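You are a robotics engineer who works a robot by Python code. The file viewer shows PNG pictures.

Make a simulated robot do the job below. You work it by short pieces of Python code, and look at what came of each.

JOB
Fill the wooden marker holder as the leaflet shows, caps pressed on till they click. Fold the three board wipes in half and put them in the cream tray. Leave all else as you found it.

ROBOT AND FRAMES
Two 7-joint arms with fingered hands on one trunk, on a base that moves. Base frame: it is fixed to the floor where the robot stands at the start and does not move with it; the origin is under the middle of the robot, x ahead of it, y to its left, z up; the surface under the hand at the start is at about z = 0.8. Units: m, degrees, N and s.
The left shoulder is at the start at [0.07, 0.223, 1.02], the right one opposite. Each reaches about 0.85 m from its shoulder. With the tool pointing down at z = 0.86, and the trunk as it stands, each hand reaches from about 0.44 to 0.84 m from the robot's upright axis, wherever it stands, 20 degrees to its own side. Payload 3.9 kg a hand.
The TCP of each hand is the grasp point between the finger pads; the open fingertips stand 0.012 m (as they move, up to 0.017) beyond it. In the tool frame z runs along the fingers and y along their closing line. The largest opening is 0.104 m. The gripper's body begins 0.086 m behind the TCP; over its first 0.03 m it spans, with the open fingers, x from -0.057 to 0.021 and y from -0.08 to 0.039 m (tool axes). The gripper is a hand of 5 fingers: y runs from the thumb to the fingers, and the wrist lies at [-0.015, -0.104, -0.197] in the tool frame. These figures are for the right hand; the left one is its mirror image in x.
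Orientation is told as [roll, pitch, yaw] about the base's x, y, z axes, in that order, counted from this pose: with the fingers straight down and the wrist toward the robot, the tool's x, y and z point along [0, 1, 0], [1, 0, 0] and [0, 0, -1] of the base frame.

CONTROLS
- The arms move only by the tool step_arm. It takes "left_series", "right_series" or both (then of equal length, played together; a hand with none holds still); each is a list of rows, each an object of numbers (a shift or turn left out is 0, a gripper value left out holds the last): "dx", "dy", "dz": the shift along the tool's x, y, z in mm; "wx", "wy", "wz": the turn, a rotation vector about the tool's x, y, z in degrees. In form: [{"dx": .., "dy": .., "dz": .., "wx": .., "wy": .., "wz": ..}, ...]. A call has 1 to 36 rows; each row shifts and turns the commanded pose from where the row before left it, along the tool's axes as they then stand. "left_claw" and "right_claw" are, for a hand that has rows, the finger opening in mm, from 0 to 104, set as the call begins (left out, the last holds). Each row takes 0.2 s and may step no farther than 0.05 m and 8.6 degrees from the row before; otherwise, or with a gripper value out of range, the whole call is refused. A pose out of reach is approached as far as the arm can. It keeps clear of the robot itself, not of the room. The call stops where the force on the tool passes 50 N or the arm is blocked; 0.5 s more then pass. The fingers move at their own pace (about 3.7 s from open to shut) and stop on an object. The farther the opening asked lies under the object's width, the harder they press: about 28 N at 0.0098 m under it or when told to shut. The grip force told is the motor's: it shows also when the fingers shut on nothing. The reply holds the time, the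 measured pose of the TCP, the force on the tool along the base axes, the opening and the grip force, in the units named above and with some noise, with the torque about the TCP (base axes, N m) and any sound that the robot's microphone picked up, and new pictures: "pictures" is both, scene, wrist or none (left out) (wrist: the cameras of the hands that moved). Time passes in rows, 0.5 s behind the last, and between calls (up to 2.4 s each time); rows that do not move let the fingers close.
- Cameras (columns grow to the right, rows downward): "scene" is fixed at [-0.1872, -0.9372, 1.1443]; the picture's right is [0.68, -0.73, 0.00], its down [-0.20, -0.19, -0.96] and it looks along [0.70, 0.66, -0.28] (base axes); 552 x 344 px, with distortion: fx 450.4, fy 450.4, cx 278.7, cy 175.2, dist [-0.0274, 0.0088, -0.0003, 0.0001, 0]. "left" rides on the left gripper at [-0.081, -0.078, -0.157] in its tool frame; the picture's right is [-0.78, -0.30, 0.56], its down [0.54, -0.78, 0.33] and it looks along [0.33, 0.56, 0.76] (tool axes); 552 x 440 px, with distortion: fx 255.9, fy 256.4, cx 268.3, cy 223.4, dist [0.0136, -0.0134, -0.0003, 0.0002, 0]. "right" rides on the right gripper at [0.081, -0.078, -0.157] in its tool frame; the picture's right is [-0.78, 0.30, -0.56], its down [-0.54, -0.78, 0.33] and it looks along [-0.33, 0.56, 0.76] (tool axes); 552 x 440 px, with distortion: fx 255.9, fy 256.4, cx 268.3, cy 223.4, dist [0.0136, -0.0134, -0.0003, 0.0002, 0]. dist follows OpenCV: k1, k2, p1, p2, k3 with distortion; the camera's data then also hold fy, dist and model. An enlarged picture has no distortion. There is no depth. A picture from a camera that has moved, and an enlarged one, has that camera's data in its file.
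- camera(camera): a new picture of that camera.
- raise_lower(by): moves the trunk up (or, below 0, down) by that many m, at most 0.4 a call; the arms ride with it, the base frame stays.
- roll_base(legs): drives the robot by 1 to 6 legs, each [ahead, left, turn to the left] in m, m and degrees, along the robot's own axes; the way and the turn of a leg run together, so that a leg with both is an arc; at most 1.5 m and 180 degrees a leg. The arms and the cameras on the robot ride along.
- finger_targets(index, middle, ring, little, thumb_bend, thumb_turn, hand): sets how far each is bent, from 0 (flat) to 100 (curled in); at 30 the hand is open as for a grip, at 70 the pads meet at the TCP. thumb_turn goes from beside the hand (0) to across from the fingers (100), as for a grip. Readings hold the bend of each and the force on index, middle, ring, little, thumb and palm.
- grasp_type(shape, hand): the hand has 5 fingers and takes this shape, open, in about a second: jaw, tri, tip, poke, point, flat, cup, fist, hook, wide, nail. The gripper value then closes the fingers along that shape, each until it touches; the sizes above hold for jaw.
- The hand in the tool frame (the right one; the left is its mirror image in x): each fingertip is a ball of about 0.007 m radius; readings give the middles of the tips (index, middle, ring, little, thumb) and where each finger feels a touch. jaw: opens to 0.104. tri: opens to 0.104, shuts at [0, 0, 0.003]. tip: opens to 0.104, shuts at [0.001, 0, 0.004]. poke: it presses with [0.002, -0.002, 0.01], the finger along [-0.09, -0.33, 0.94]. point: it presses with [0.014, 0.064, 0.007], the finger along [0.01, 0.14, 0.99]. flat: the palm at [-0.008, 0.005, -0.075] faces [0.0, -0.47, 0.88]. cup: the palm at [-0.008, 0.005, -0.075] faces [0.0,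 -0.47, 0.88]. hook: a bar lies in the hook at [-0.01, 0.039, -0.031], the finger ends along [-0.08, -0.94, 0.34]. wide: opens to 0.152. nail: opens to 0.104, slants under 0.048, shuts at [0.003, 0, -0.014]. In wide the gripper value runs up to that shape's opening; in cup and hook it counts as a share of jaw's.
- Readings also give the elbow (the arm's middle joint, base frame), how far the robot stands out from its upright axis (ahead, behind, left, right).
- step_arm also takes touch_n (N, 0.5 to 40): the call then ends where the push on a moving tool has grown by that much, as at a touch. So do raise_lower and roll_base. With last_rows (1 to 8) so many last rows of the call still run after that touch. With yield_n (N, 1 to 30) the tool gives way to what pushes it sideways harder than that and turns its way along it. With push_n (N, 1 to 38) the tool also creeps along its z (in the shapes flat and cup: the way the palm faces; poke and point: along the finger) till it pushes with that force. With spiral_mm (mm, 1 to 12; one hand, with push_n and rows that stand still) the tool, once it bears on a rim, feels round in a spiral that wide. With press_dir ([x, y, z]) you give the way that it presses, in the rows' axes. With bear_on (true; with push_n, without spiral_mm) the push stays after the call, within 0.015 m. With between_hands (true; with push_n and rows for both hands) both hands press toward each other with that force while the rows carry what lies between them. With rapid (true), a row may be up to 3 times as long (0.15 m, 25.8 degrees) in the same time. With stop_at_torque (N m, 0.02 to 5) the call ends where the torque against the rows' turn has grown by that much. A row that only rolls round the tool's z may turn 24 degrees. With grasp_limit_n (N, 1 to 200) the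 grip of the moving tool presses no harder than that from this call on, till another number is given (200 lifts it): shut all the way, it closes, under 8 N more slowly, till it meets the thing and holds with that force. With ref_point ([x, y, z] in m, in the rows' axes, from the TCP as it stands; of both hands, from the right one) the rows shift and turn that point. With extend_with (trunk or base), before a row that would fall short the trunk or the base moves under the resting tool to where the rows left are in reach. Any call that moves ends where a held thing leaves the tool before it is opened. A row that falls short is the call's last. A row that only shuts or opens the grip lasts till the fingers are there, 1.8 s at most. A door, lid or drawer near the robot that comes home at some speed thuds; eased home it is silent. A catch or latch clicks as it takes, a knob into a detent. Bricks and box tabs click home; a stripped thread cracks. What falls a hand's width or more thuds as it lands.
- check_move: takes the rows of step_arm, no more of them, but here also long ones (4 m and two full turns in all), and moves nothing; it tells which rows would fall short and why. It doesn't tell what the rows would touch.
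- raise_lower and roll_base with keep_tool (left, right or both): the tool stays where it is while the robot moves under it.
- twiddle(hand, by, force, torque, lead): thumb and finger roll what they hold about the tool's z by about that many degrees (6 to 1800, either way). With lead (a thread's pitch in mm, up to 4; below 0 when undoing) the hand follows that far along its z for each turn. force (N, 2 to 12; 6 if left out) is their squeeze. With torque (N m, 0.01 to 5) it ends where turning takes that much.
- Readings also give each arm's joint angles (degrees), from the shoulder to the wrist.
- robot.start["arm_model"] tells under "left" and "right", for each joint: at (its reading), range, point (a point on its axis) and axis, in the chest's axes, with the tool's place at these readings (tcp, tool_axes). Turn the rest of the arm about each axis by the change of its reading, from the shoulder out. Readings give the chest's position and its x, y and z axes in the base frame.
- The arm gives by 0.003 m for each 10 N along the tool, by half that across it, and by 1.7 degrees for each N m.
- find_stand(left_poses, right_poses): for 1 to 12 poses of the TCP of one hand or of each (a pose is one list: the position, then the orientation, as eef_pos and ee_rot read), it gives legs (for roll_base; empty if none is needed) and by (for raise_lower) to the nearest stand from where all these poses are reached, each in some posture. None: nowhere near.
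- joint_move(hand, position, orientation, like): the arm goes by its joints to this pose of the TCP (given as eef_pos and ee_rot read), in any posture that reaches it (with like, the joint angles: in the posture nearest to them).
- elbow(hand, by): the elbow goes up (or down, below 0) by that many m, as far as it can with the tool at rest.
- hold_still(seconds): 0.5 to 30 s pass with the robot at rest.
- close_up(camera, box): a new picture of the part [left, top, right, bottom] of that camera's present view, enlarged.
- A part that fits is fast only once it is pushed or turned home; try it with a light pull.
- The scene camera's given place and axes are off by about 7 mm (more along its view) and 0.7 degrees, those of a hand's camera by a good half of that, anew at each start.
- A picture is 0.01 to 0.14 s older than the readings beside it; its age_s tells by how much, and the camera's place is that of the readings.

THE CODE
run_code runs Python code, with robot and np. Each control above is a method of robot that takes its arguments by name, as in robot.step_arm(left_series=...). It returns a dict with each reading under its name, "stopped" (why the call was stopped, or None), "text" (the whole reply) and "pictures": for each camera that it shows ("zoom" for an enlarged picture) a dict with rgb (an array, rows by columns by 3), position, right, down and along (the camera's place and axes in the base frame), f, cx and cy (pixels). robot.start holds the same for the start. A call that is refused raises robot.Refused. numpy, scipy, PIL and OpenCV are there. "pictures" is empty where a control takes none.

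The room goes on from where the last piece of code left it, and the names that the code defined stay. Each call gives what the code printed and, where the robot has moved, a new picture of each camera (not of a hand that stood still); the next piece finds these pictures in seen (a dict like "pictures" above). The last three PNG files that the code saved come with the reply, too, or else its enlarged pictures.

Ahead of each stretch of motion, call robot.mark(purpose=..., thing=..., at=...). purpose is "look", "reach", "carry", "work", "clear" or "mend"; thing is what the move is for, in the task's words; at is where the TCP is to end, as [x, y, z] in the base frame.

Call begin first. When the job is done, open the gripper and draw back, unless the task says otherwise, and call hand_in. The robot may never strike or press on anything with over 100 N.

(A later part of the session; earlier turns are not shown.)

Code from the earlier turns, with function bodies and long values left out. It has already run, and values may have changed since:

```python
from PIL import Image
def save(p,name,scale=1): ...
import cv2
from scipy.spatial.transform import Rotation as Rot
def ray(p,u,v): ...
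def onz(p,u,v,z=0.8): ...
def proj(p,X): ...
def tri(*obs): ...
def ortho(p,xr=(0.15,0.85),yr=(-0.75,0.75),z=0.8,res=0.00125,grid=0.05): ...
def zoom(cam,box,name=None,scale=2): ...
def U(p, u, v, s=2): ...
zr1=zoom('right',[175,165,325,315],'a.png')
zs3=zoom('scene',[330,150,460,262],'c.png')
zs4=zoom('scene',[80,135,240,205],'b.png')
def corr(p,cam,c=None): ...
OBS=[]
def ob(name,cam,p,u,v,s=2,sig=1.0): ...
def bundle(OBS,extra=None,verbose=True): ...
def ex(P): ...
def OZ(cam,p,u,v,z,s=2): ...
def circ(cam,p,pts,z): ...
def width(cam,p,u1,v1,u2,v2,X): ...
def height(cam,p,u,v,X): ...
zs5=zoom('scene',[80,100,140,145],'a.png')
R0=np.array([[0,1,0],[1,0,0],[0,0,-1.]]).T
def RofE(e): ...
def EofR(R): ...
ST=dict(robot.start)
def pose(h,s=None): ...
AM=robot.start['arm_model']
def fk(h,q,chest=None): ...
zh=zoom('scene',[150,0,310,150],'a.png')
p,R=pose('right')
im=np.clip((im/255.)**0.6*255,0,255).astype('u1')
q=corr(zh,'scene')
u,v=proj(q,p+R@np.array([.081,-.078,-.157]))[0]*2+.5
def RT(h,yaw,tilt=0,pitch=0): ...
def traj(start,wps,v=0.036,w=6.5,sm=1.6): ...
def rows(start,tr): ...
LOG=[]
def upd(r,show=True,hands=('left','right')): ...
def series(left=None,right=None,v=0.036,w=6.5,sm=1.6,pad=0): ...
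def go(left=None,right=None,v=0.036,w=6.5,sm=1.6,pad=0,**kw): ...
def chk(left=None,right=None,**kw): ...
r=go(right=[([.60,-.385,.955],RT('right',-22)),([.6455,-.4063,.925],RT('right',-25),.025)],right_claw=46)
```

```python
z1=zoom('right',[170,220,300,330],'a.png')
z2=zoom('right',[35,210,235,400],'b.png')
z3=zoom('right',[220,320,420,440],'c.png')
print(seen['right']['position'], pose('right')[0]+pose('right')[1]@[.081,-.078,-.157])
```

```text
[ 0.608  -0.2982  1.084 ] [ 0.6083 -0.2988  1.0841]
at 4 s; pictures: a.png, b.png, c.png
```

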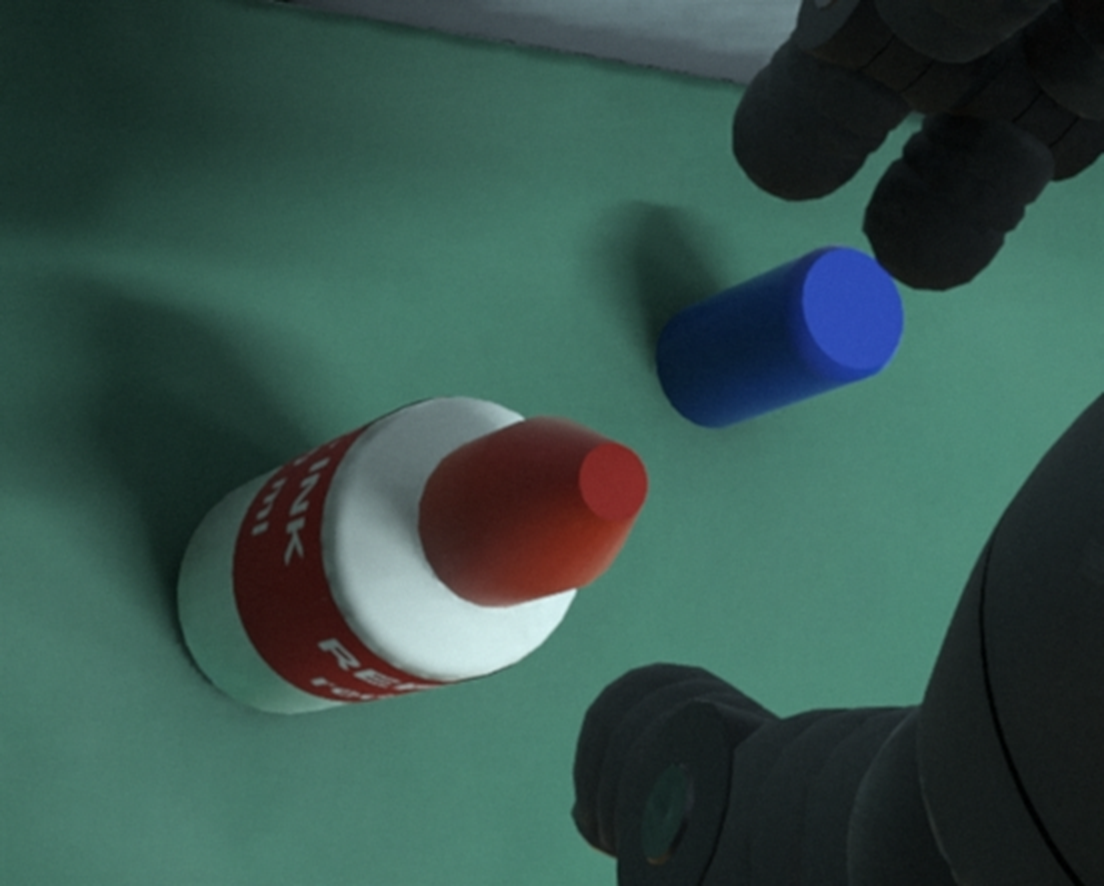

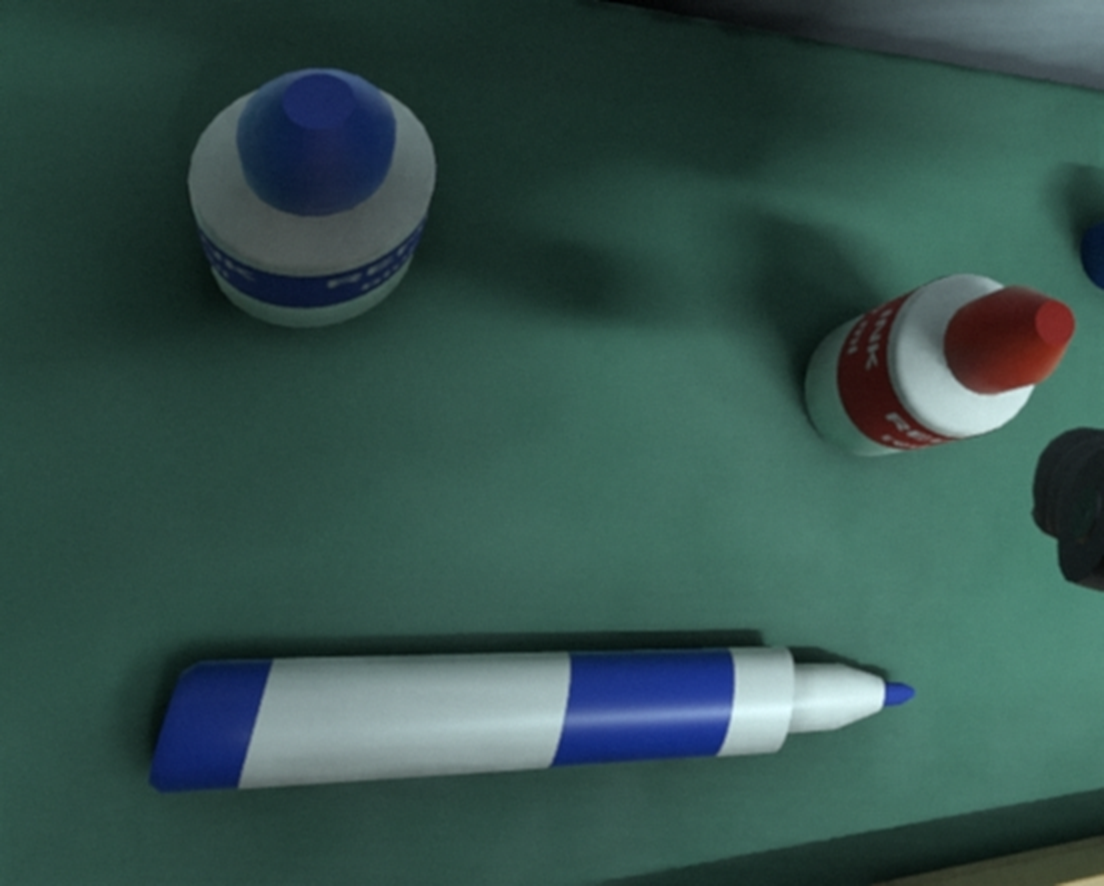

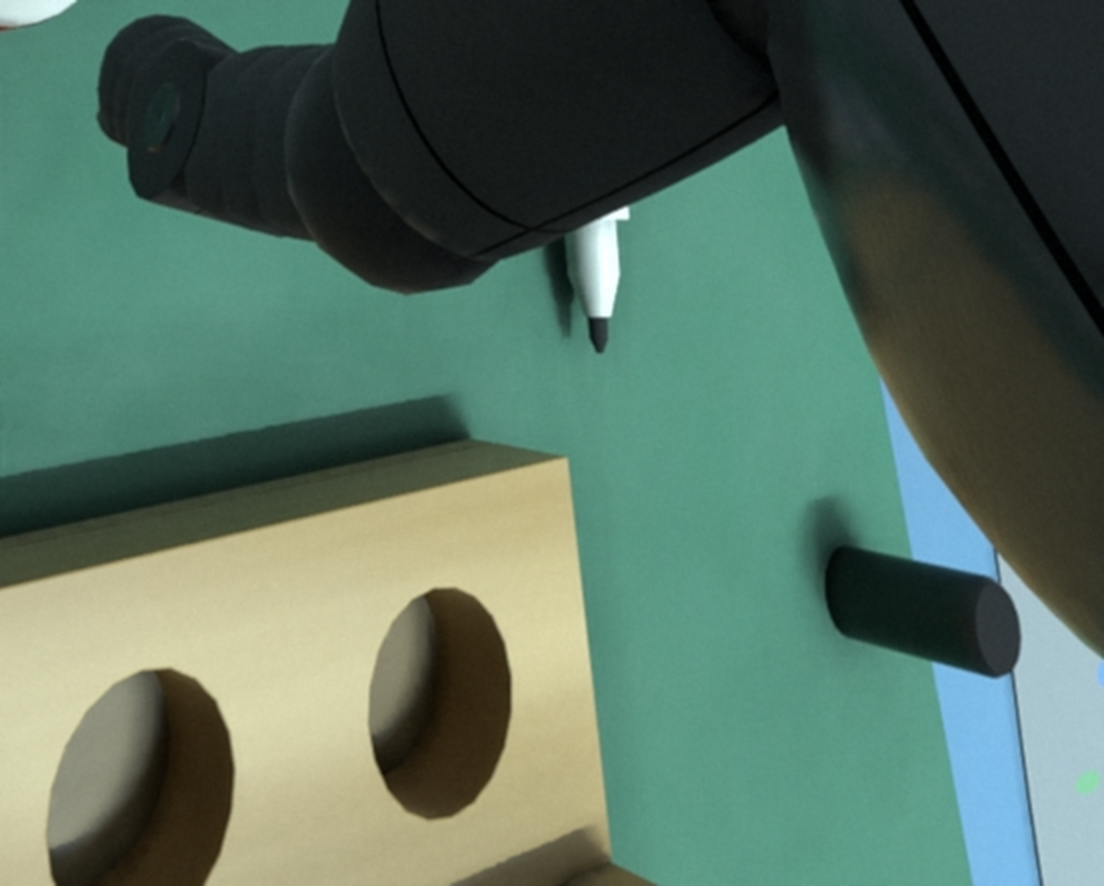

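```python
ob('rbot','right',z1,613,481,sig=1.5);ob('rbot','scene',zs3,345,39)
ob('bcap','right',z1,852,308,sig=1.5);ob('bcap','scene',zs3,560,199)
ob('bbot','right',z2,319,101,sig=1.5)
ob('btip','right',z2,915,692,sig=1.5);ob('btip','right',zr1,879,432)
ob('ktip','right',z3,600,352,sig=1.5);ob('ktip','scene',zs3,653,462)
ob('kcap','right',z3,997,627,sig=1.5);ob('kcap','scene',zs3,858,514)
ob('hBR','right',z3,568,458,sig=1.5);ob('hBR','scene',zs3,534,381)
def ex2(P):
    return ex(P)+[(P['rbot'][2]-P['bbot'][2])/.0003,(P['bcap'][2]-P['rcap'][2])/.0004,(P['kcap'][2]-P['rcap'][2])/.0004,(P['hBR'][2]-P['hBL'][2])/.0003,(P['btip'][2]-P['rtip'][2])/.0005,(P['ktip'][2]-P['rtip'][2])/.0005]
P=bundle(OBS,ex2)
p,R=pose('right')
print(proj(corr(z1,'right'),[p+R@np.array(t) for t in ST['right_fingertips']])*2+.5)
print('hole k',circ('right',z3,[(369,712),(445,587),(512,690),(435,819)],P['hBR'][2]))
print('blue tail',OZ('right',z2,168,728,.8076),'shoulder',OZ('right',z2,785,700,.8076))
```

```text
{'scene': array([-0.5824, -0.2111,  0.0219, -0.995 ,  0.383 , 10.4816]), 'right': array([ 0.104 , -0.1997,  0.0057,  1.1559, -0.807 ,  1.7819]), 'left': array([ 0.099 ,  0.0127, -0.0498, -0.849 ,  0.7729, -0.3541])}
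bbot [ 0.6697 -0.2906  0.8932] [('r', [0.3, -0.1]), ('s', [0.0, 0.2]), ('r', [-0.1, 0.0])]
bcap [ 0.6816 -0.4734  0.84  ] [('r', [0.0, 0.1]), ('s', [0.0, -0.5])]
btip [ 0.579  -0.414   0.8083] [('r', [0.0, -0.2]), ('r', [-0.2, 0.2])]
d1 [0.5148 0.1816 0.8465] [('l', [0.0, -0.1]), ('s', [-0.1, 0.0])]
d2 [0.5146 0.1523 0.847 ] [('l', [-0.0, 0.1]), ('s', [0.1, -0.0])]
d3 [0.5144 0.1236 0.8471] [('l', [-0.0, 0.4]), ('s', [0.3, -0.1])]
gcap [ 0.6872 -0.0717  0.8402] [('r', [-0.2, -0.1]), ('l', [-0.0, -0.3]), ('s', [0.0, 0.5])]
gtip [0.6321 0.0338 0.8084] [('l', [-0.1, -0.1]), ('s', [-0.1, 0.4])]
hBL [ 0.5428 -0.2733  0.8291] [('r', [-0.2, 0.2]), ('s', [0.2, -0.3])]
hBR [ 0.542  -0.5433  0.8291] [('r', [0.1, -0.1]), ('s', [-0.1, 0.2])]
hFL [ 0.4228 -0.2727  0.8541] [('r', [0.2, -0.0]), ('s', [-0.3, -0.2])]
hFR [ 0.4227 -0.5431  0.8542] [('r', [-0.1, -0.1]), ('s', [0.1, -0.0])]
hFRb [ 0.4228 -0.543   0.7997] [('r', [-0.2, 0.2]), ('s', [0.3, 0.3])]
hML [ 0.4744 -0.2727  0.8542] [('r', [0.2, -0.1]), ('s', [-0.2, 0.3])]
kcap [ 0.4901 -0.6669  0.84  ] [('r', [0.5, -0.2]), ('s', [-0.2, -0.1])]
ktip [ 0.5562 -0.5774  0.8082] [('r', [-0.1, 0.2]), ('s', [0.2, -0.3])]
lfBR [0.6842 0.0916 0.8016] [('l', [0.1, 0.4]), ('s', [0.3, -0.2])]
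lfFR [0.4928 0.0912 0.8021] [('l', [0.0, -0.4]), ('s', [-0.4, 0.1])]
mh_k [ 0.4485 -0.5042  0.8542] [('r', [-0.0, -0.0]), ('s', [0.0, 0.2])]
mh_r [ 0.4488 -0.3115  0.8541] [('r', [-0.2, 0.1]), ('s', [0.2, -0.2])]
rbot [ 0.6447 -0.404   0.8932] [('r', [0.1, -0.0]), ('s', [-0.2, 0.0])]
rcap [ 0.5292 -0.2218  0.8401] [('r', [0.3, -0.0]), ('l', [-0.1, 0.1]), ('s', [-0.2, 0.5])]
rtip [ 0.6266 -0.1684  0.8083] [('r', [-0.1, 0.1]), ('l', [0.1, -0.2]), ('s', [-0.1, -0.3])]
wbFL [0.4027 0.3303 0.8023] [('l', [-0.2, -0.2]), ('s', [-0.1, 0.6])]
wbFR [0.3892 0.0811 0.8012] [('l', [0.0, 0.5]), ('s', [0.5, -0.5])]
wpFR [0.3978 0.3796 0.8013] [('l', [0.2, -0.1]), ('s', [-0.2, -0.6])]
[[ 806.9381  122.2293]
 [ 939.1469  209.3183]
 [1460.969   513.1471]
 [1636.3078  597.9326]
 [ 678.3931  761.1942]]
hole k (array([ 0.5083, -0.504 ]), np.float64(0.035047466779296724))
blue tail [ 0.5877 -0.2848  0.8076] shoulder [ 0.5805 -0.3858  0.8076]
at 4 s; pictures: none, as the robot has not moved
```

```python
ZT=0.8
print('bottle hole r',circ('right',zr1,[(480,410),(537,349),(612,428),(556,494)],.8291))
print('bottle hole b',circ('right',zr1,[(699,545),(747,489),(815,570),(767,630)],.8291))
def close(h,lim,claw=0,n=2,**kw):
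    r=robot.step_arm(**{h+'_series':[dict(dx=0.0)]*n,h+'_claw':claw},grasp_limit_n=lim,**kw)
    upd(r,hands=[h]);print('   tips',r[h+'_fingertips'],r[h+'_bend']);return r
r=go(right=[([.6447,-.404,.877],RT('right',-25),.02)],right_claw=36)
r=close('right',12,n=1)
```

```text
bottle hole r (array([ 0.5093, -0.3119]), np.float64(0.0348437848573077))
bottle hole b (array([ 0.509 , -0.3761]), np.float64(0.0350944967640499))
t 5.7 stopped: None base [-0.0007, -0.0011, 0.0] chest [0.0328, -0.001, 1.0279]
  right [0.6449, -0.4048, 0.8771] [0.3, -0.3, -24.9] F [0.3, 0.1, 0.0] T [0.0, 0.05, -0.02] w 0.0351 g 0.1 ff [0.1, 0.1, 0.0, 0.0, 0.0, 0.0] 
     q [-35.8, 135.8, 30.4, 83.5, 89.3, -45.7, 61.8] el [0.261, -0.444, 1.17]
  extra {"right joints allow a turn about the tool's z of": [70.0, -100.0]}
t 7.7 stopped: None base [-0.0007, -0.0011, 0.0] chest [0.0329, -0.0011, 1.0279]
  right [0.645, -0.4047, 0.8768] [0.2, -0.3, -24.9] F [0.5, 0.0, 0.2] T [0.02, 0.09, -0.01] w 0.0111 g 10.1 ff [5.6, 4.6, 0.1, 0.0, 9.2, 0.0] 
     q [-35.9, 135.9, 30.4, 83.5, 89.2, -45.7, 61.8] el [0.261, -0.444, 1.17]
  extra {'left_mean force': [-0.04, -0.04, -0.04], 'right_mean force': [0.38, 0.06, 0.34], 'right_touch': [[0.0055, 0.0101, 0.0041], [-0.0049, 0.0096, 0.0027], None, None, [0.0001, -0.0075, 0.0033]], "right joints allow a turn about the tool's z of": [70.0, -100.0]}
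   tips [[0.0092, 0.0134, 0.0045], [-0.0091, 0.0115, 0.0032], [-0.0254, -0.0073, -0.0615], [-0.0353, -0.0085, -0.0673], [-0.0002, -0.0126, 0.0029]] [65.0, 66.0, 99.0, 100.0, 66.0, 100.0]
at 8 s; pictures: scene, right
```

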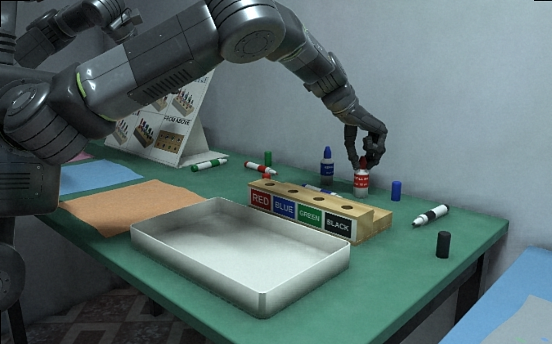

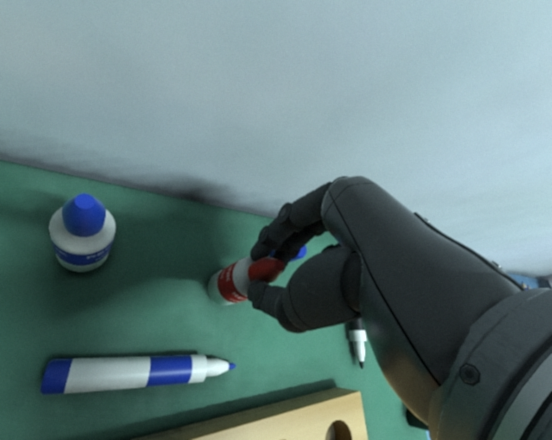

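```python
HB={'r':np.array([.5092,-.3119]),'b':np.array([.509,-.376]),'g':np.array([.5088,-.4401]),'k':np.array([.5086,-.5042])}
HM={'r':np.array([.4488,-.3116]),'b':np.array([.4487,-.3758]),'g':np.array([.4486,-.440]),'k':np.array([.4485,-.5042])}
robot.mark(purpose="carry",thing="red refill bottle",at=[*HB['r'],.885])
Rg=pose('right')[1]
r=go(right=[([.645,-.4047,.93],Rg,.025),([*HB['r'],.935],RT('right',-20)),([*HB['r'],.913],RT('right',-20),.02)])
def circle3(c,r,ax=(0,0,1),n=40):
    ax=np.array(ax,float);ax/=np.linalg.norm(ax);a=np.cross(ax,[1,0,0] if abs(ax[0])<.9 else [0,1,0]);a/=np.linalg.norm(a);b=np.cross(ax,a)
    t=np.linspace(0,2*np.pi,n+1)[:,None];return np.array(c)+r*(np.cos(t)*a+np.sin(t)*b)
def zoomat(cam,X,half,base=None):
    p=robot.camera(camera=cam)['pictures'][cam]
    u,v=proj(corr(p,cam),X)[0];H,W=p['rgb'].shape[:2];hv=half*H/W
    u=min(max(u,half),W-half);v=min(max(v,hv),H-hv)
    return zoom(cam,[u-half,v-hv,u+half,v+hv])
def draw(p,cam,curves,name,gam=0.75):
    im=cv2.resize(p['rgb'],None,fx=2,fy=2,interpolation=cv2.INTER_CUBIC);im=np.ascontiguousarray(np.clip((im/255.)**gam*255,0,255).astype('u1'))
    q=corr(p,cam)
    for C,col in curves:
        uv=proj(q,C)*2+.5
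        if len(uv)==1: cv2.circle(im,tuple(int(round(a)) for a in uv[0]),3,col,-1)
        else: cv2.polylines(im,[(uv*16).astype(np.int32)],False,col,1,cv2.LINE_AA,4)
    Image.fromarray(im).save(name)
BOT=[(0,.016),(.0235,.016),(.053,.016),(.0645,.009),(.0932,.004)]
def model(prof,b,ax,col=(255,255,0)):
    ax=np.array(ax,float);return [(circle3(np.array(b)+ax*s,r,ax),col) for s,r in prof]
p,R=pose('right')
bb=p+R@[0,0,.0768]
cur=model(BOT,bb,-R[:,2])+[(circle3([*HB['r'],.8291],.0175),(0,255,255))]
za=zoomat('right',bb+[0,0,.025],60);draw(za,'right',cur,'a.png')
zb=zoomat('scene',bb+[0,0,.04],46);draw(zb,'scene',cur,'b.png')
```

```text
t 10.7 stopped: None base [-0.0007, -0.0011, 0.0] chest [0.0323, -0.0009, 1.0279]
  right [0.5098, -0.3111, 0.9132] [-0.3, 0.1, -20.3] F [0.1, 0.0, 0.0] T [0.02, 0.04, 0.0] w 0.0099 g 12.3 ff [6.0, 4.2, 0.0, 0.0, 11.1, 0.0] 
     q [-13.8, 130.6, 26.7, 119.2, 80.8, -57.2, 80.8] el [0.181, -0.466, 1.211]
  extra {'right_touch': [[0.007, 0.0094, 0.0037], [-0.0051, 0.0082, 0.0028], None, None, [0.0013, -0.007, 0.0034]], "right joints allow a turn about the tool's z of": [110.0, -190.0]}
at 11 s; pictures: scene, right, a.png, b.png
```

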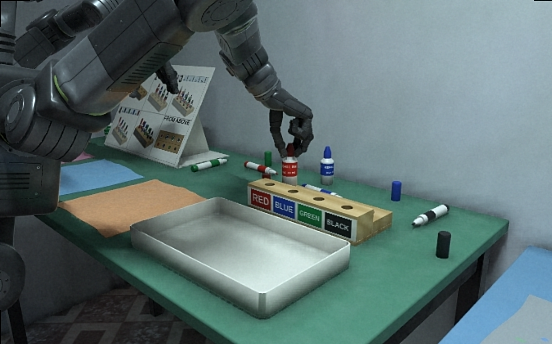

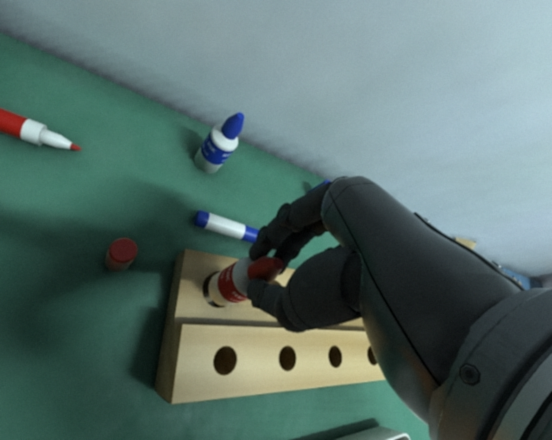

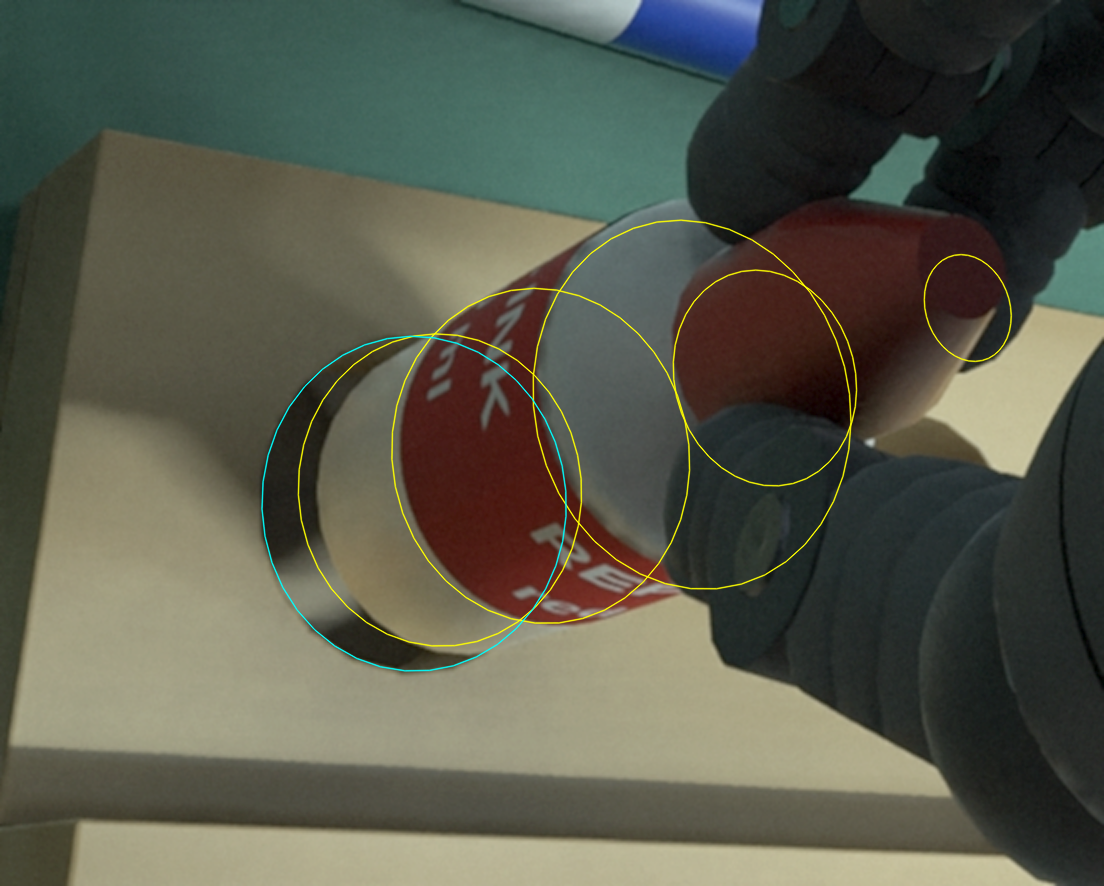

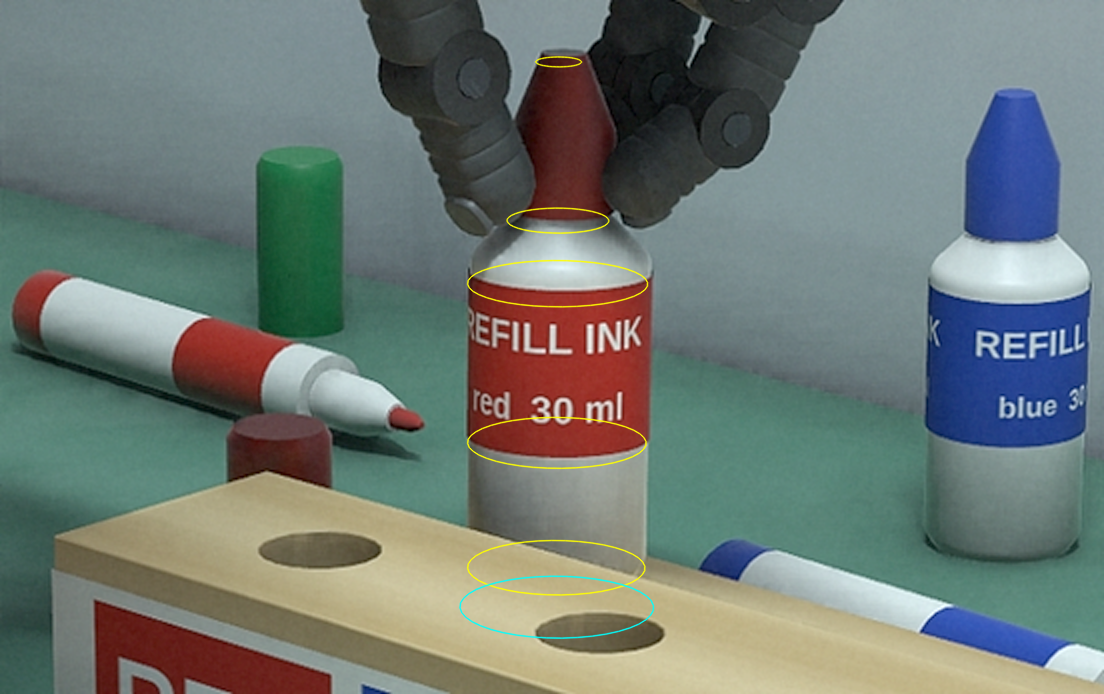

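```python
r=go(right=[([.5098,-.3114,.880],RT('right',-20),.006)],sm=1,touch_n=4)
print(r['text'][:200])
```

```text
t 12.9 stopped: stopped in row 7 (right hand): the force on the tool changed by as much as was asked; the commanded pose now lies on the row's line, as far along as the tool got base [-0.0007, -0.0011, 0.0] chest [0.0323, -0.0009, 1.0279]
  right [0.51, -0.3111, 0.8845] [0.2, 0.1, -19.8] F [0.1, -0.5, 0.2] T [0.05, 0.02, 0.02] w 0.0108 g 11.7 ff [8.0, 5.9, 0.1, 0.0, 11.3, 0.1] 
     q [-17.0, 129.9, 25.4, 120.6, 75.3, -54.7, 84.9] el [0.191, -0.469, 1.201]
  extra {'right_touch': [[0.0057, 0.0096, 0.0039], [-0.0055, 0.0085, 0.0027], None, None, [0.0007, -0.0078, 0.0029]], "right joints allow a turn about the tool's z of": [110.0, -220.0], 'stopped in row 7 (right hand)': "the force on the tool changed by as much as was asked; the commanded pose now lies on the row's line, as far along as the tool got"}
time: 12.9
left_eef_pos: [0.432, 0.067, 1.0157]
left_ee_rot: [0.1, 0.2, 0.1]
left_ft_force: [-0.1, -0.1, -0.1]
left_wrist_torque: [0.02, -0.02, 0.0]
left_gripper_width: 0.1038
left_gripper_force: 0.1
at 13 s; pictures: scene, right
```

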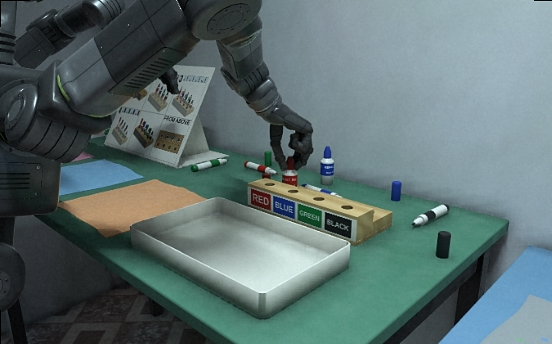

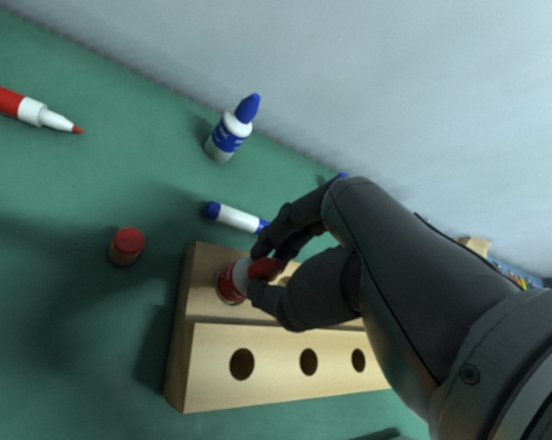

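```python
def release(h,claw=34,n=1):
    r=robot.step_arm(**{h+'_series':[dict(dx=0.0)]*n,h+'_claw':claw});return upd(r,hands=[h])
robot.mark(purpose="clear",thing="red refill bottle",at=[.42,-.52,1.02])
release('right',34)
p,R=pose('right')
wpR=[(p+[0,0,.06],R,.025),([.42,-.52,1.02],RT('right',-20))]
chk(right=wpR)
go(right=wpR,right_claw=40)
robot.mark(purpose="reach",thing="green and black refill bottles",at=[.50,.60,.96])
upd(robot.grasp_type(shape="tri",hand="left"),hands=['left'])
wpL=[([.44,.42,1.0],RT('left',20)),([.49,.60,.965],RT('left',30))]
r=chk(left=wpL)
if 'every row is in reach' in r: go(left=wpL,left_claw=40)
```

```text
t 14.6 stopped: None base [-0.0007, -0.0011, 0.0] chest [0.0322, -0.0009, 1.0279]
  right [0.5102, -0.3111, 0.8841] [0.2, 0.1, -19.8] F [0.1, -0.4, 0.2] T [0.07, 0.03, 0.03] w 0.0333 g 0.0 ff [0.0, 0.0, 0.0, 0.0, 0.0, 0.1] 
     q [-17.1, 129.9, 25.4, 120.6, 75.2, -54.6, 84.9] el [0.191, -0.469, 1.201]
  extra {'left_mean force': [-0.04, -0.12, -0.12], 'right_mean force': [-0.01, -0.4, 0.53], "right joints allow a turn about the tool's z of": [110.0, -220.0]}
rows 11
every row is in reach
right fingertips at the last pose, as now bent (base frame): [[0.444, -0.52, 1.017], [0.438, -0.536, 1.017], [0.404, -0.541, 1.077], [0.397, -0.55, 1.083], [0.395, -0.511, 1.018]]
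t 17.4 stopped: None base [-0.0007, -0.0011, 0.0] chest [0.0315, -0.0016, 1.0279]
  right [0.4181, -0.5197, 1.0204] [0.0, -0.4, -20.2] F [0.5, 0.0, 0.2] T [0.02, 0.09, 0.01] w 0.0381 g 0.1 ff [0.0, 0.0, 0.0, 0.1, 0.0, 0.0] 
     q [42.7, 85.8, 12.2, 105.1, 75.8, -100.8, 28.6] el [0.097, -0.55, 1.013]
  extra {"right joints allow a turn about the tool's z of": [150.0, -80.0]}
t 18.3 stopped: None base [-0.0007, -0.0011, 0.0] chest [0.0316, -0.0017, 1.0279]
  left [0.4318, 0.0668, 1.0158] [0.1, 0.1, 0.1] F [0.0, -0.3, 0.1] T [0.04, 0.01, 0.03] w 0.102 g 0.1 ff [0.1, 0.0, 0.0, 0.0, 0.0, 0.0] 
     q [130.9, 32.4, -81.0, 119.9, 86.4, -97.5, 86.8] el [0.32, 0.382, 1.162]
rows 17
every row is in reach
left fingertips at the last pose, as now bent (base frame): [[0.544, 0.622, 0.963], [0.536, 0.638, 0.962], [0.47, 0.619, 1.017], [0.463, 0.628, 1.022], [0.438, 0.571, 0.964]]
t 22.3 stopped: None base [-0.0007, -0.0011, 0.0] chest [0.0298, 0.0001, 1.0306]
  left [0.4888, 0.601, 0.9639] [-0.2, 0.1, 30.0] F [-0.3, 0.0, -0.2] T [0.0, -0.04, 0.0] w 0.0399 g 0.0 ff [0.1, 0.0, 0.0, 0.1, 0.0, 0.1] 
     q [114.7, 85.0, -78.6, 86.1, 71.3, -81.9, 28.5] el [0.114, 0.548, 1.0379]
  extra {"left joints allow a turn about the tool's z of": [90.0, -120.0]}
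at 22 s; pictures: scene, right, left
```

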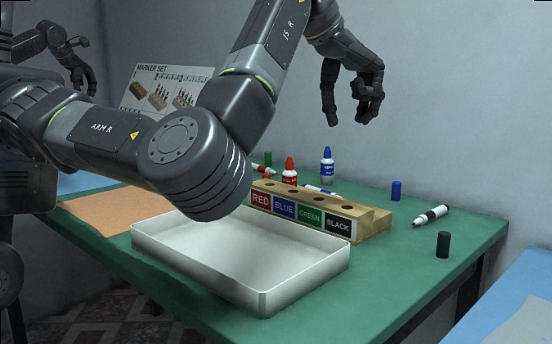

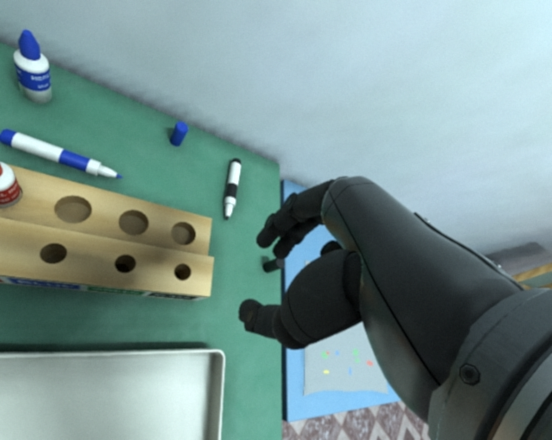

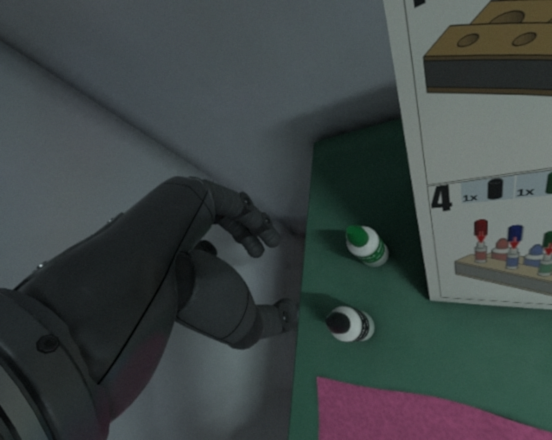

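```python
z4=zoom('left',[290,205,450,365],'a.png')
z5=zoom('right',[20,140,260,320],'b.png')
Lc=corr(seen['left'],'left')
print('table corner',onz(Lc,314,143),'edge',onz(Lc,292,420),'pink',onz(Lc,317,378),'leaflet',onz(Lc,430,299))
print('room corner on plane x=.73:')
for u,v in [(5,40),(150,143),(300,237)]:
    o,r_=ray(Lc,u,v);print(o+r_*(.73-o[0])/r_[0])
Image.fromarray(ortho(corr(seen['right'],'right'),xr=(0.2,0.8),yr=(-1.0,-0.25),z=ZT,res=.0008)).save('c.png')
```

```text
table corner [0.7295 0.6596 0.8   ] edge [0.3435 0.6555 0.8   ] pink [0.3934 0.628  0.8   ] leaflet [0.4934 0.5102 0.8   ]
room corner on plane x=.73:
[0.73   0.9226 1.1384]
[0.73   0.9445 0.9225]
[0.73   0.9357 0.3114]
at 22 s; pictures: a.png, b.png, c.png
```

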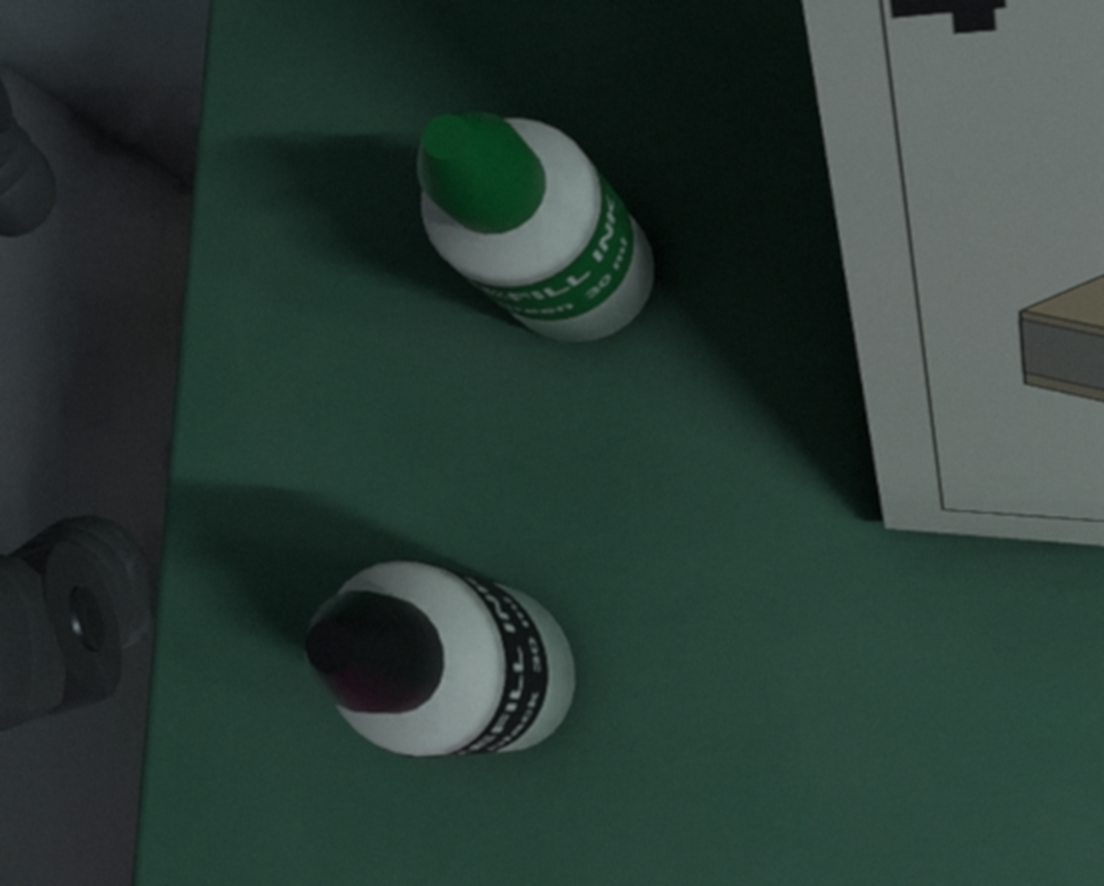

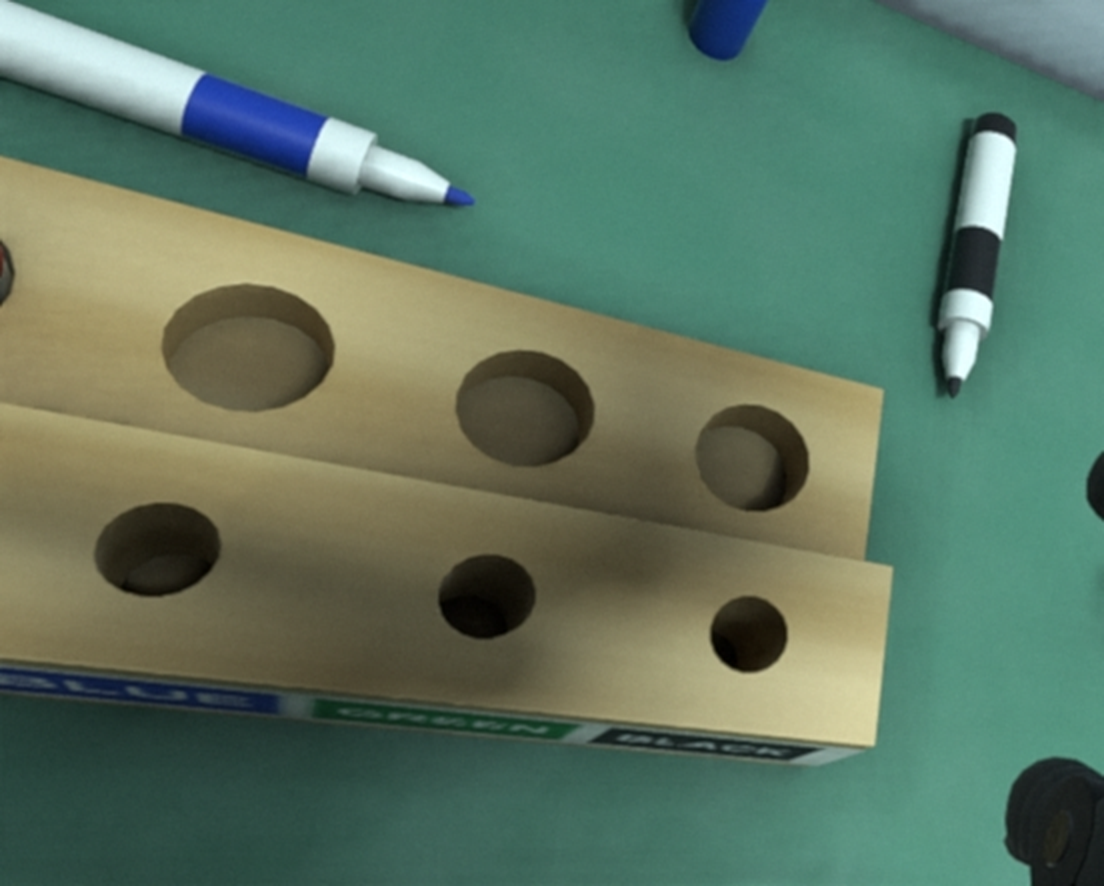

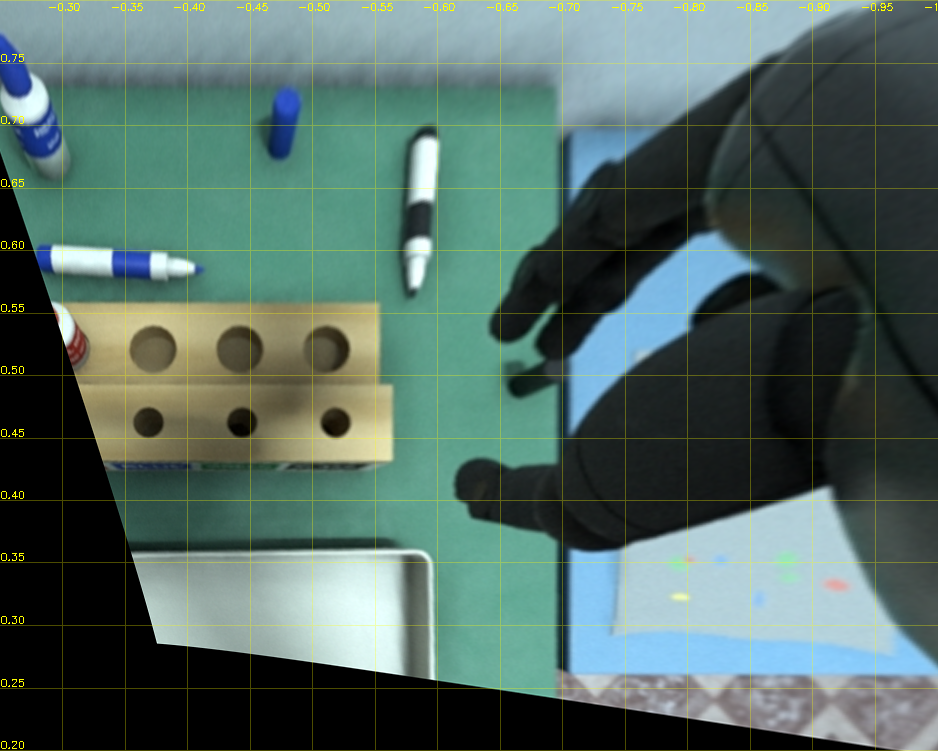

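```python
ob('gbot','left',z4,447,137,sig=1.5);ob('gbot','scene',zs5,510,221,sig=1.5)
ob('lfFL','left',z4,885,527,sig=1.5);ob('lfFL','scene',zs4,167,169)
ob('kbot','left',z4,329,647,sig=2)
for n,u,v in [('btip',475,202),('ktip',953,397),('hBR',883,390),('hFR',875,745),('mh_k',749,634)]: ob(n,'right',z5,u,v,sig=1.3)
def ex3(P): return ex2(P)+[(P['gbot'][2]-P['bbot'][2])/.0003,(P['kbot'][2]-P['bbot'][2])/.0003]
P=bundle(OBS,ex3)
print('green base',circ('left',z4,[(635,222),(655,268),(630,322),(580,341),(530,329)],.802),'black base',circ('left',z4,[(520,593),(562,630),(576,676),(555,728),(520,748)],.802))
for nm,pts,z in [('Bb',[(163,348),(250,284),(335,350),(248,411)],.829),('Bg',[(456,407),(524,350),(595,408),(527,466)],.829),('Bk',[(695,455),(750,404),(809,459),(755,511)],.829),('Mb',[(94,555),(163,503),(221,546),(155,597)],.854),('Mg',[(438,598),(490,555),(536,594),(485,638)],.854)]:
    print(nm,circ('right',z5,pts,z))
print('ktail',OZ('right',z5,996,125,.809),'kshoulder',OZ('right',z5,963,325,.809))
for z in (.805,.81,.815,.82): print('floor',z,OZ('right',z5,168,556,z),OZ('right',z5,255,316,z))
kb=P['kbot'];gb=P['gbot']
print(robot.find_stand(left_poses=[[*HB['k'],.89,*EofR(RT('left',-45))],[kb[0],kb[1],.877,*EofR(RT('left',50))]])['text'])
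```

```text
{'scene': array([-0.6198, -0.1711,  0.0553, -1.3201, -0.22  , 10.7375]), 'right': array([ 0.0859, -0.2351, -0.0111,  1.8638, -0.3034,  2.3029]), 'left': array([ 0.1812,  0.0896, -0.012 , -0.6969,  0.869 , -0.3799])}
bbot [ 0.6693 -0.2914  0.8931] [('r', [0.5, -0.1]), ('s', [-0.1, 0.3]), ('r', [-0.1, -0.0])]
bcap [ 0.6811 -0.474   0.8401] [('r', [0.1, 0.1]), ('s', [-0.0, -0.5])]
btip [ 0.5787 -0.4147  0.8085] [('r', [-0.0, -0.3]), ('r', [0.1, 0.1]), ('r', [-0.2, 0.4])]
d1 [0.515  0.1806 0.8465] [('l', [0.0, -0.2]), ('s', [-0.1, 0.0])]
d2 [0.5148 0.1514 0.847 ] [('l', [0.0, -0.1]), ('s', [-0.0, 0.0])]
d3 [0.5146 0.1227 0.8471] [('l', [-0.0, 0.2]), ('s', [0.2, -0.1])]
gbot [0.5413 0.5641 0.8931] [('l', [-0.1, 0.2]), ('s', [0.3, -0.1])]
gcap [ 0.6868 -0.0728  0.8403] [('r', [0.1, -0.3]), ('l', [0.1, -0.2]), ('s', [-0.2, 0.5])]
gtip [0.632  0.0328 0.8085] [('l', [-0.1, -0.2]), ('s', [-0.1, 0.3])]
hBL [ 0.5424 -0.2741  0.8292] [('r', [-0.1, 0.1]), ('s', [0.1, -0.3])]
hBR [ 0.5418 -0.5436  0.8293] [('r', [-0.0, -0.3]), ('s', [-0.1, 0.0]), ('r', [-0.0, 0.4])]
hFL [ 0.4226 -0.2735  0.8543] [('r', [0.2, -0.0]), ('s', [-0.2, -0.2])]
hFR [ 0.4226 -0.5434  0.8544] [('r', [-0.0, -0.1]), ('s', [0.2, -0.1]), ('r', [-0.2, 0.2])]
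hFRb [ 0.4226 -0.5433  0.7999] [('r', [-0.3, 0.1]), ('s', [0.4, 0.3])]
hML [ 0.4741 -0.2735  0.8544] [('r', [0.2, -0.1]), ('s', [-0.2, 0.3])]
kbot [0.4581 0.58   0.8931] [('l', [0.0, -0.0])]
kcap [ 0.4899 -0.6671  0.8401] [('r', [0.4, -0.2]), ('s', [-0.2, -0.0])]
ktip [ 0.556  -0.5779  0.8084] [('r', [-0.1, -0.1]), ('s', [0.4, -0.4]), ('r', [-0.5, 0.6])]
lfBR [0.6841 0.0905 0.8016] [('l', [0.1, 0.4]), ('s', [0.3, -0.2])]
lfFL [0.4919 0.5094 0.804 ] [('l', [-0.0, 0.1]), ('s', [0.2, -0.0])]
lfFR [0.4929 0.0903 0.8022] [('l', [0.0, -0.5]), ('s', [-0.4, 0.1])]
mh_k [ 0.4483 -0.5046  0.8544] [('r', [-0.0, -0.1]), ('s', [0.0, 0.1]), ('r', [0.0, 0.3])]
mh_r [ 0.4485 -0.3122  0.8544] [('r', [-0.2, 0.1]), ('s', [0.2, -0.2])]
rbot [ 0.6443 -0.4047  0.8931] [('r', [0.1, -0.1]), ('s', [-0.2, 0.1])]
rcap [ 0.5289 -0.2227  0.8402] [('r', [0.3, -0.1]), ('l', [-0.1, 0.0]), ('s', [-0.2, 0.7])]
rtip [ 0.6262 -0.1694  0.8084] [('r', [0.0, -0.1]), ('l', [0.1, -0.2]), ('s', [-0.2, -0.3])]
wbFL [0.4031 0.3291 0.8024] [('l', [-0.2, -0.1]), ('s', [-0.0, 0.6])]
wbFR [0.3893 0.0804 0.8013] [('l', [0.1, 0.4]), ('s', [0.3, -0.5])]
wpFR [0.3983 0.3784 0.8014] [('l', [0.2, -0.0]), ('s', [-0.1, -0.6])]
green base (array([0.5417, 0.5642]), np.float64(0.0322715086704197)) black base (array([0.4583, 0.5793]), np.float64(0.03098671075079568))
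Bb (array([ 0.5089, -0.3769]), np.float64(0.03477918839996736))
Bg (array([ 0.5089, -0.441 ]), np.float64(0.03487117380140247))
Bk (array([ 0.5088, -0.5048]), np.float64(0.03485474026938645))
Mb (array([ 0.4488, -0.3766]), np.float64(0.020994776073624127))
Mg (array([ 0.4488, -0.4407]), np.float64(0.020781900064876825))
ktail [ 0.6847 -0.5872  0.809 ] kshoulder [ 0.5873 -0.5797  0.809 ]
floor 0.805 [ 0.4589 -0.3726  0.805 ] [ 0.5272 -0.3725  0.805 ]
floor 0.81 [ 0.4578 -0.3732  0.81  ] [ 0.5252 -0.3731  0.81  ]
floor 0.815 [ 0.4566 -0.3738  0.815 ] [ 0.5231 -0.3737  0.815 ]
floor 0.82 [ 0.4555 -0.3744  0.82  ] [ 0.521  -0.3743  0.82  ]
legs: [[0.0, -0.15, 0.0], [0.0, 0.0, -30.0]]
by: 0.0
at 22 s; pictures: scene
```

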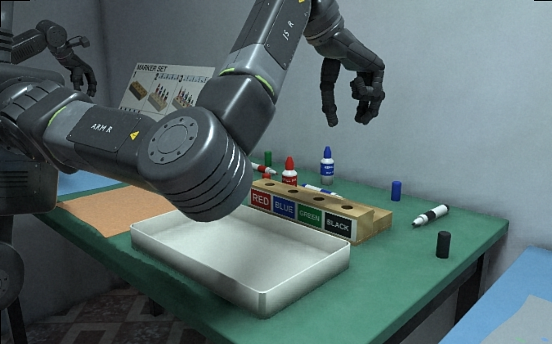

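```python
CH0=(np.array(robot.start['chest position'])-[-.0007,-.0011,0],np.array(robot.start['chest axes']).T)
def ik(h,p,R,q0,chest,it=150,qref=None):
    q=np.array(q0,float);rg=np.array(AM[h]['range'])
    for i in range(it):
        tp,tR,pts,axs=fk(h,q,chest)
        e=np.r_[p-tp,0.2*Rot.from_matrix(R@tR.T).as_rotvec()]
        if np.linalg.norm(e)<2e-4: break
        J=np.vstack([np.cross(axs,tp-pts).T,0.2*axs.T])
        for _ in range(3):
            dq=np.degrees(J.T@np.linalg.solve(J@J.T+1e-4*np.eye(6),e))
            blk=((q<=rg[:,0]+2)&(dq<0))|((q>=rg[:,1]-2)&(dq>0))
            if not blk.any(): break
            J[:,blk]=0
        dq*=min(1,12/np.abs(dq).max());q=np.clip(q+dq,rg[:,0]+2,rg[:,1]-2)
    return q,np.linalg.norm(e),pts
rng=np.random.default_rng(0)
def sols(h,p,R,base=(0,0),dz=0,n=10,show=3):
    ch=(CH0[0]+[base[0],base[1],dz],CH0[1]);rg=np.array(AM[h]['range']);out=[]
    for i in range(n):
        q0=np.array(ST[h+'_joint angles']) if i==0 else rng.uniform(rg[:,0]*.7,rg[:,1]*.7)
        q,e,pts=ik(h,np.array(p,float),R,q0,ch,80)
        if e<1e-3: out.append((round(float(np.minimum(q-rg[:,0],rg[:,1]-q).min())),q.round(),pts[3].round(2)))
    out.sort(key=lambda a:-a[0])
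    print(h,np.round(p,3),'base',base,len(out),'sols',*[f'\n     m{a} q{b} el{c}' for a,b,c in out[:show]])
    return out
for by in (-.2,-.23):
    sols('left',[.509,-.505,.885],RT('left',-45),(0,by),show=2)
    sols('left',[.509,-.441,.885],RT('left',-45),(0,by),show=2)
    sols('left',[.458,.58,.877],RT('left',55),(0,by),show=2)
    sols('left',[.581,-.376,.812],RT('left',-3,-15),(0,by),show=2)
    sols('left',[.449,-.376,.90],RT('left',20,75),(0,by),show=2)
    sols('left',[.57,.032,.812],RT('left',91,-15),(0,by),show=2)
    sols('right',[.598,-.58,.812],RT('right',86,-15),(0,by),show=2)
    sols('right',[.449,-.505,.90],RT('right',-70,75),(0,by),show=2)
```

```text
left [ 0.509 -0.505  0.885] base (0, -0.2) 0 sols
left [ 0.509 -0.441  0.885] base (0, -0.2) 5 sols 
     m11 q[107. -12. -85.  70.  70. -67.  41.] el[ 0.39 -0.06  1.05] 
     m9 q[ 96. -14. -70.  70.  55. -78.  35.] el[ 0.38 -0.07  0.99]
left [0.458 0.58  0.877] base (0, -0.2) 7 sols 
     m49 q[108.  83. -85.  56.  67. -66.  30.] el[0.13 0.35 1.03] 
     m48 q[102.  83. -78.  56.  66. -67.  29.] el[0.13 0.35 1.02]
left [ 0.581 -0.376  0.812] base (0, -0.2) 0 sols
left [ 0.449 -0.376  0.9  ] base (0, -0.2) 8 sols 
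     m22 q[ 43.  -1. -61. 122. -17. -72. 119.] el[0.25 0.   0.75] 
     m7 q[ 84.   9. -93. 122.  -5. -81. 165.] el[0.38 0.06 0.92]
left [0.57  0.032 0.812] base (0, -0.2) 4 sols 
     m2 q[ 112.   20. -111.   67.   88. -113.  128.] el[0.38 0.12 1.07] 
     m2 q[ 112.   20. -112.   67.  -92.  113.  -52.] el[0.38 0.12 1.07]
right [ 0.598 -0.58   0.812] base (0, -0.2) 6 sols 
     m45 q[101.  60. -91.  66. -53.  70.  88.] el[ 0.25 -0.7   1.02] 
     m35 q[ 82.  57. -58.  66. -71.  80.  94.] el[ 0.25 -0.69  0.97]
right [ 0.449 -0.505  0.9  ] base (0, -0.2) 0 sols
left [ 0.509 -0.505  0.885] base (0, -0.23) 4 sols 
     m5 q[107. -18. -85.  61.  71. -66.  39.] el[ 0.37 -0.13  1.05] 
     m2 q[ 96. -21. -68.  61.  53. -76.  33.] el[ 0.37 -0.14  1.  ]
left [ 0.509 -0.441  0.885] base (0, -0.23) 7 sols 
     m17 q[107.  -6. -85.  77.  70. -67.  42.] el[ 0.39 -0.06  1.05] 
     m9 q[  84.  -14.  -56.   77. -139.   89. -153.] el[ 0.37 -0.1   0.93]
left [0.458 0.58  0.877] base (0, -0.23) 8 sols 
     m41 q[108.  78. -84.  43.  70. -64.  21.] el[0.16 0.31 1.03] 
     m41 q[ 92.  41.  60.  43. -43. -74. -22.] el[0.3  0.22 0.99]
left [ 0.581 -0.376  0.812] base (0, -0.23) 6 sols 
     m6 q[103. -17. -94.  58.  53. -88.  69.] el[ 0.38 -0.12  1.02] 
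     m6 q[105. -17. -98.  58.  58. -86.  70.] el[ 0.38 -0.12  1.03]
left [ 0.449 -0.376  0.9  ] base (0, -0.23) 7 sols 
     m15 q[ 27.  -8. -48. 126. -15. -67.  96.] el[ 0.17 -0.06  0.71] 
     m9 q[ 83.  15. -92. 126.  -6. -80. 163.] el[0.37 0.06 0.91]
left [0.57  0.032 0.812] base (0, -0.23) 2 sols 
     m2 q[ 112.   24. -110.   69.   85. -113.  126.] el[0.37 0.11 1.06] 
     m2 q[ 127.   13. -145.   69.  113.  -93.  122.] el[0.37 0.05 1.14]
right [ 0.598 -0.58   0.812] base (0, -0.23) 7 sols 
     m39 q[ 111.   59. -108.   71.  -46.   63.   89.] el[ 0.26 -0.72  1.04] 
     m37 q[ 81.  56. -57.  71. -73.  78.  98.] el[ 0.26 -0.71  0.96]
right [ 0.449 -0.505  0.9  ] base (0, -0.23) 0 sols
at 22 s; pictures: none, as the robot has not moved
```

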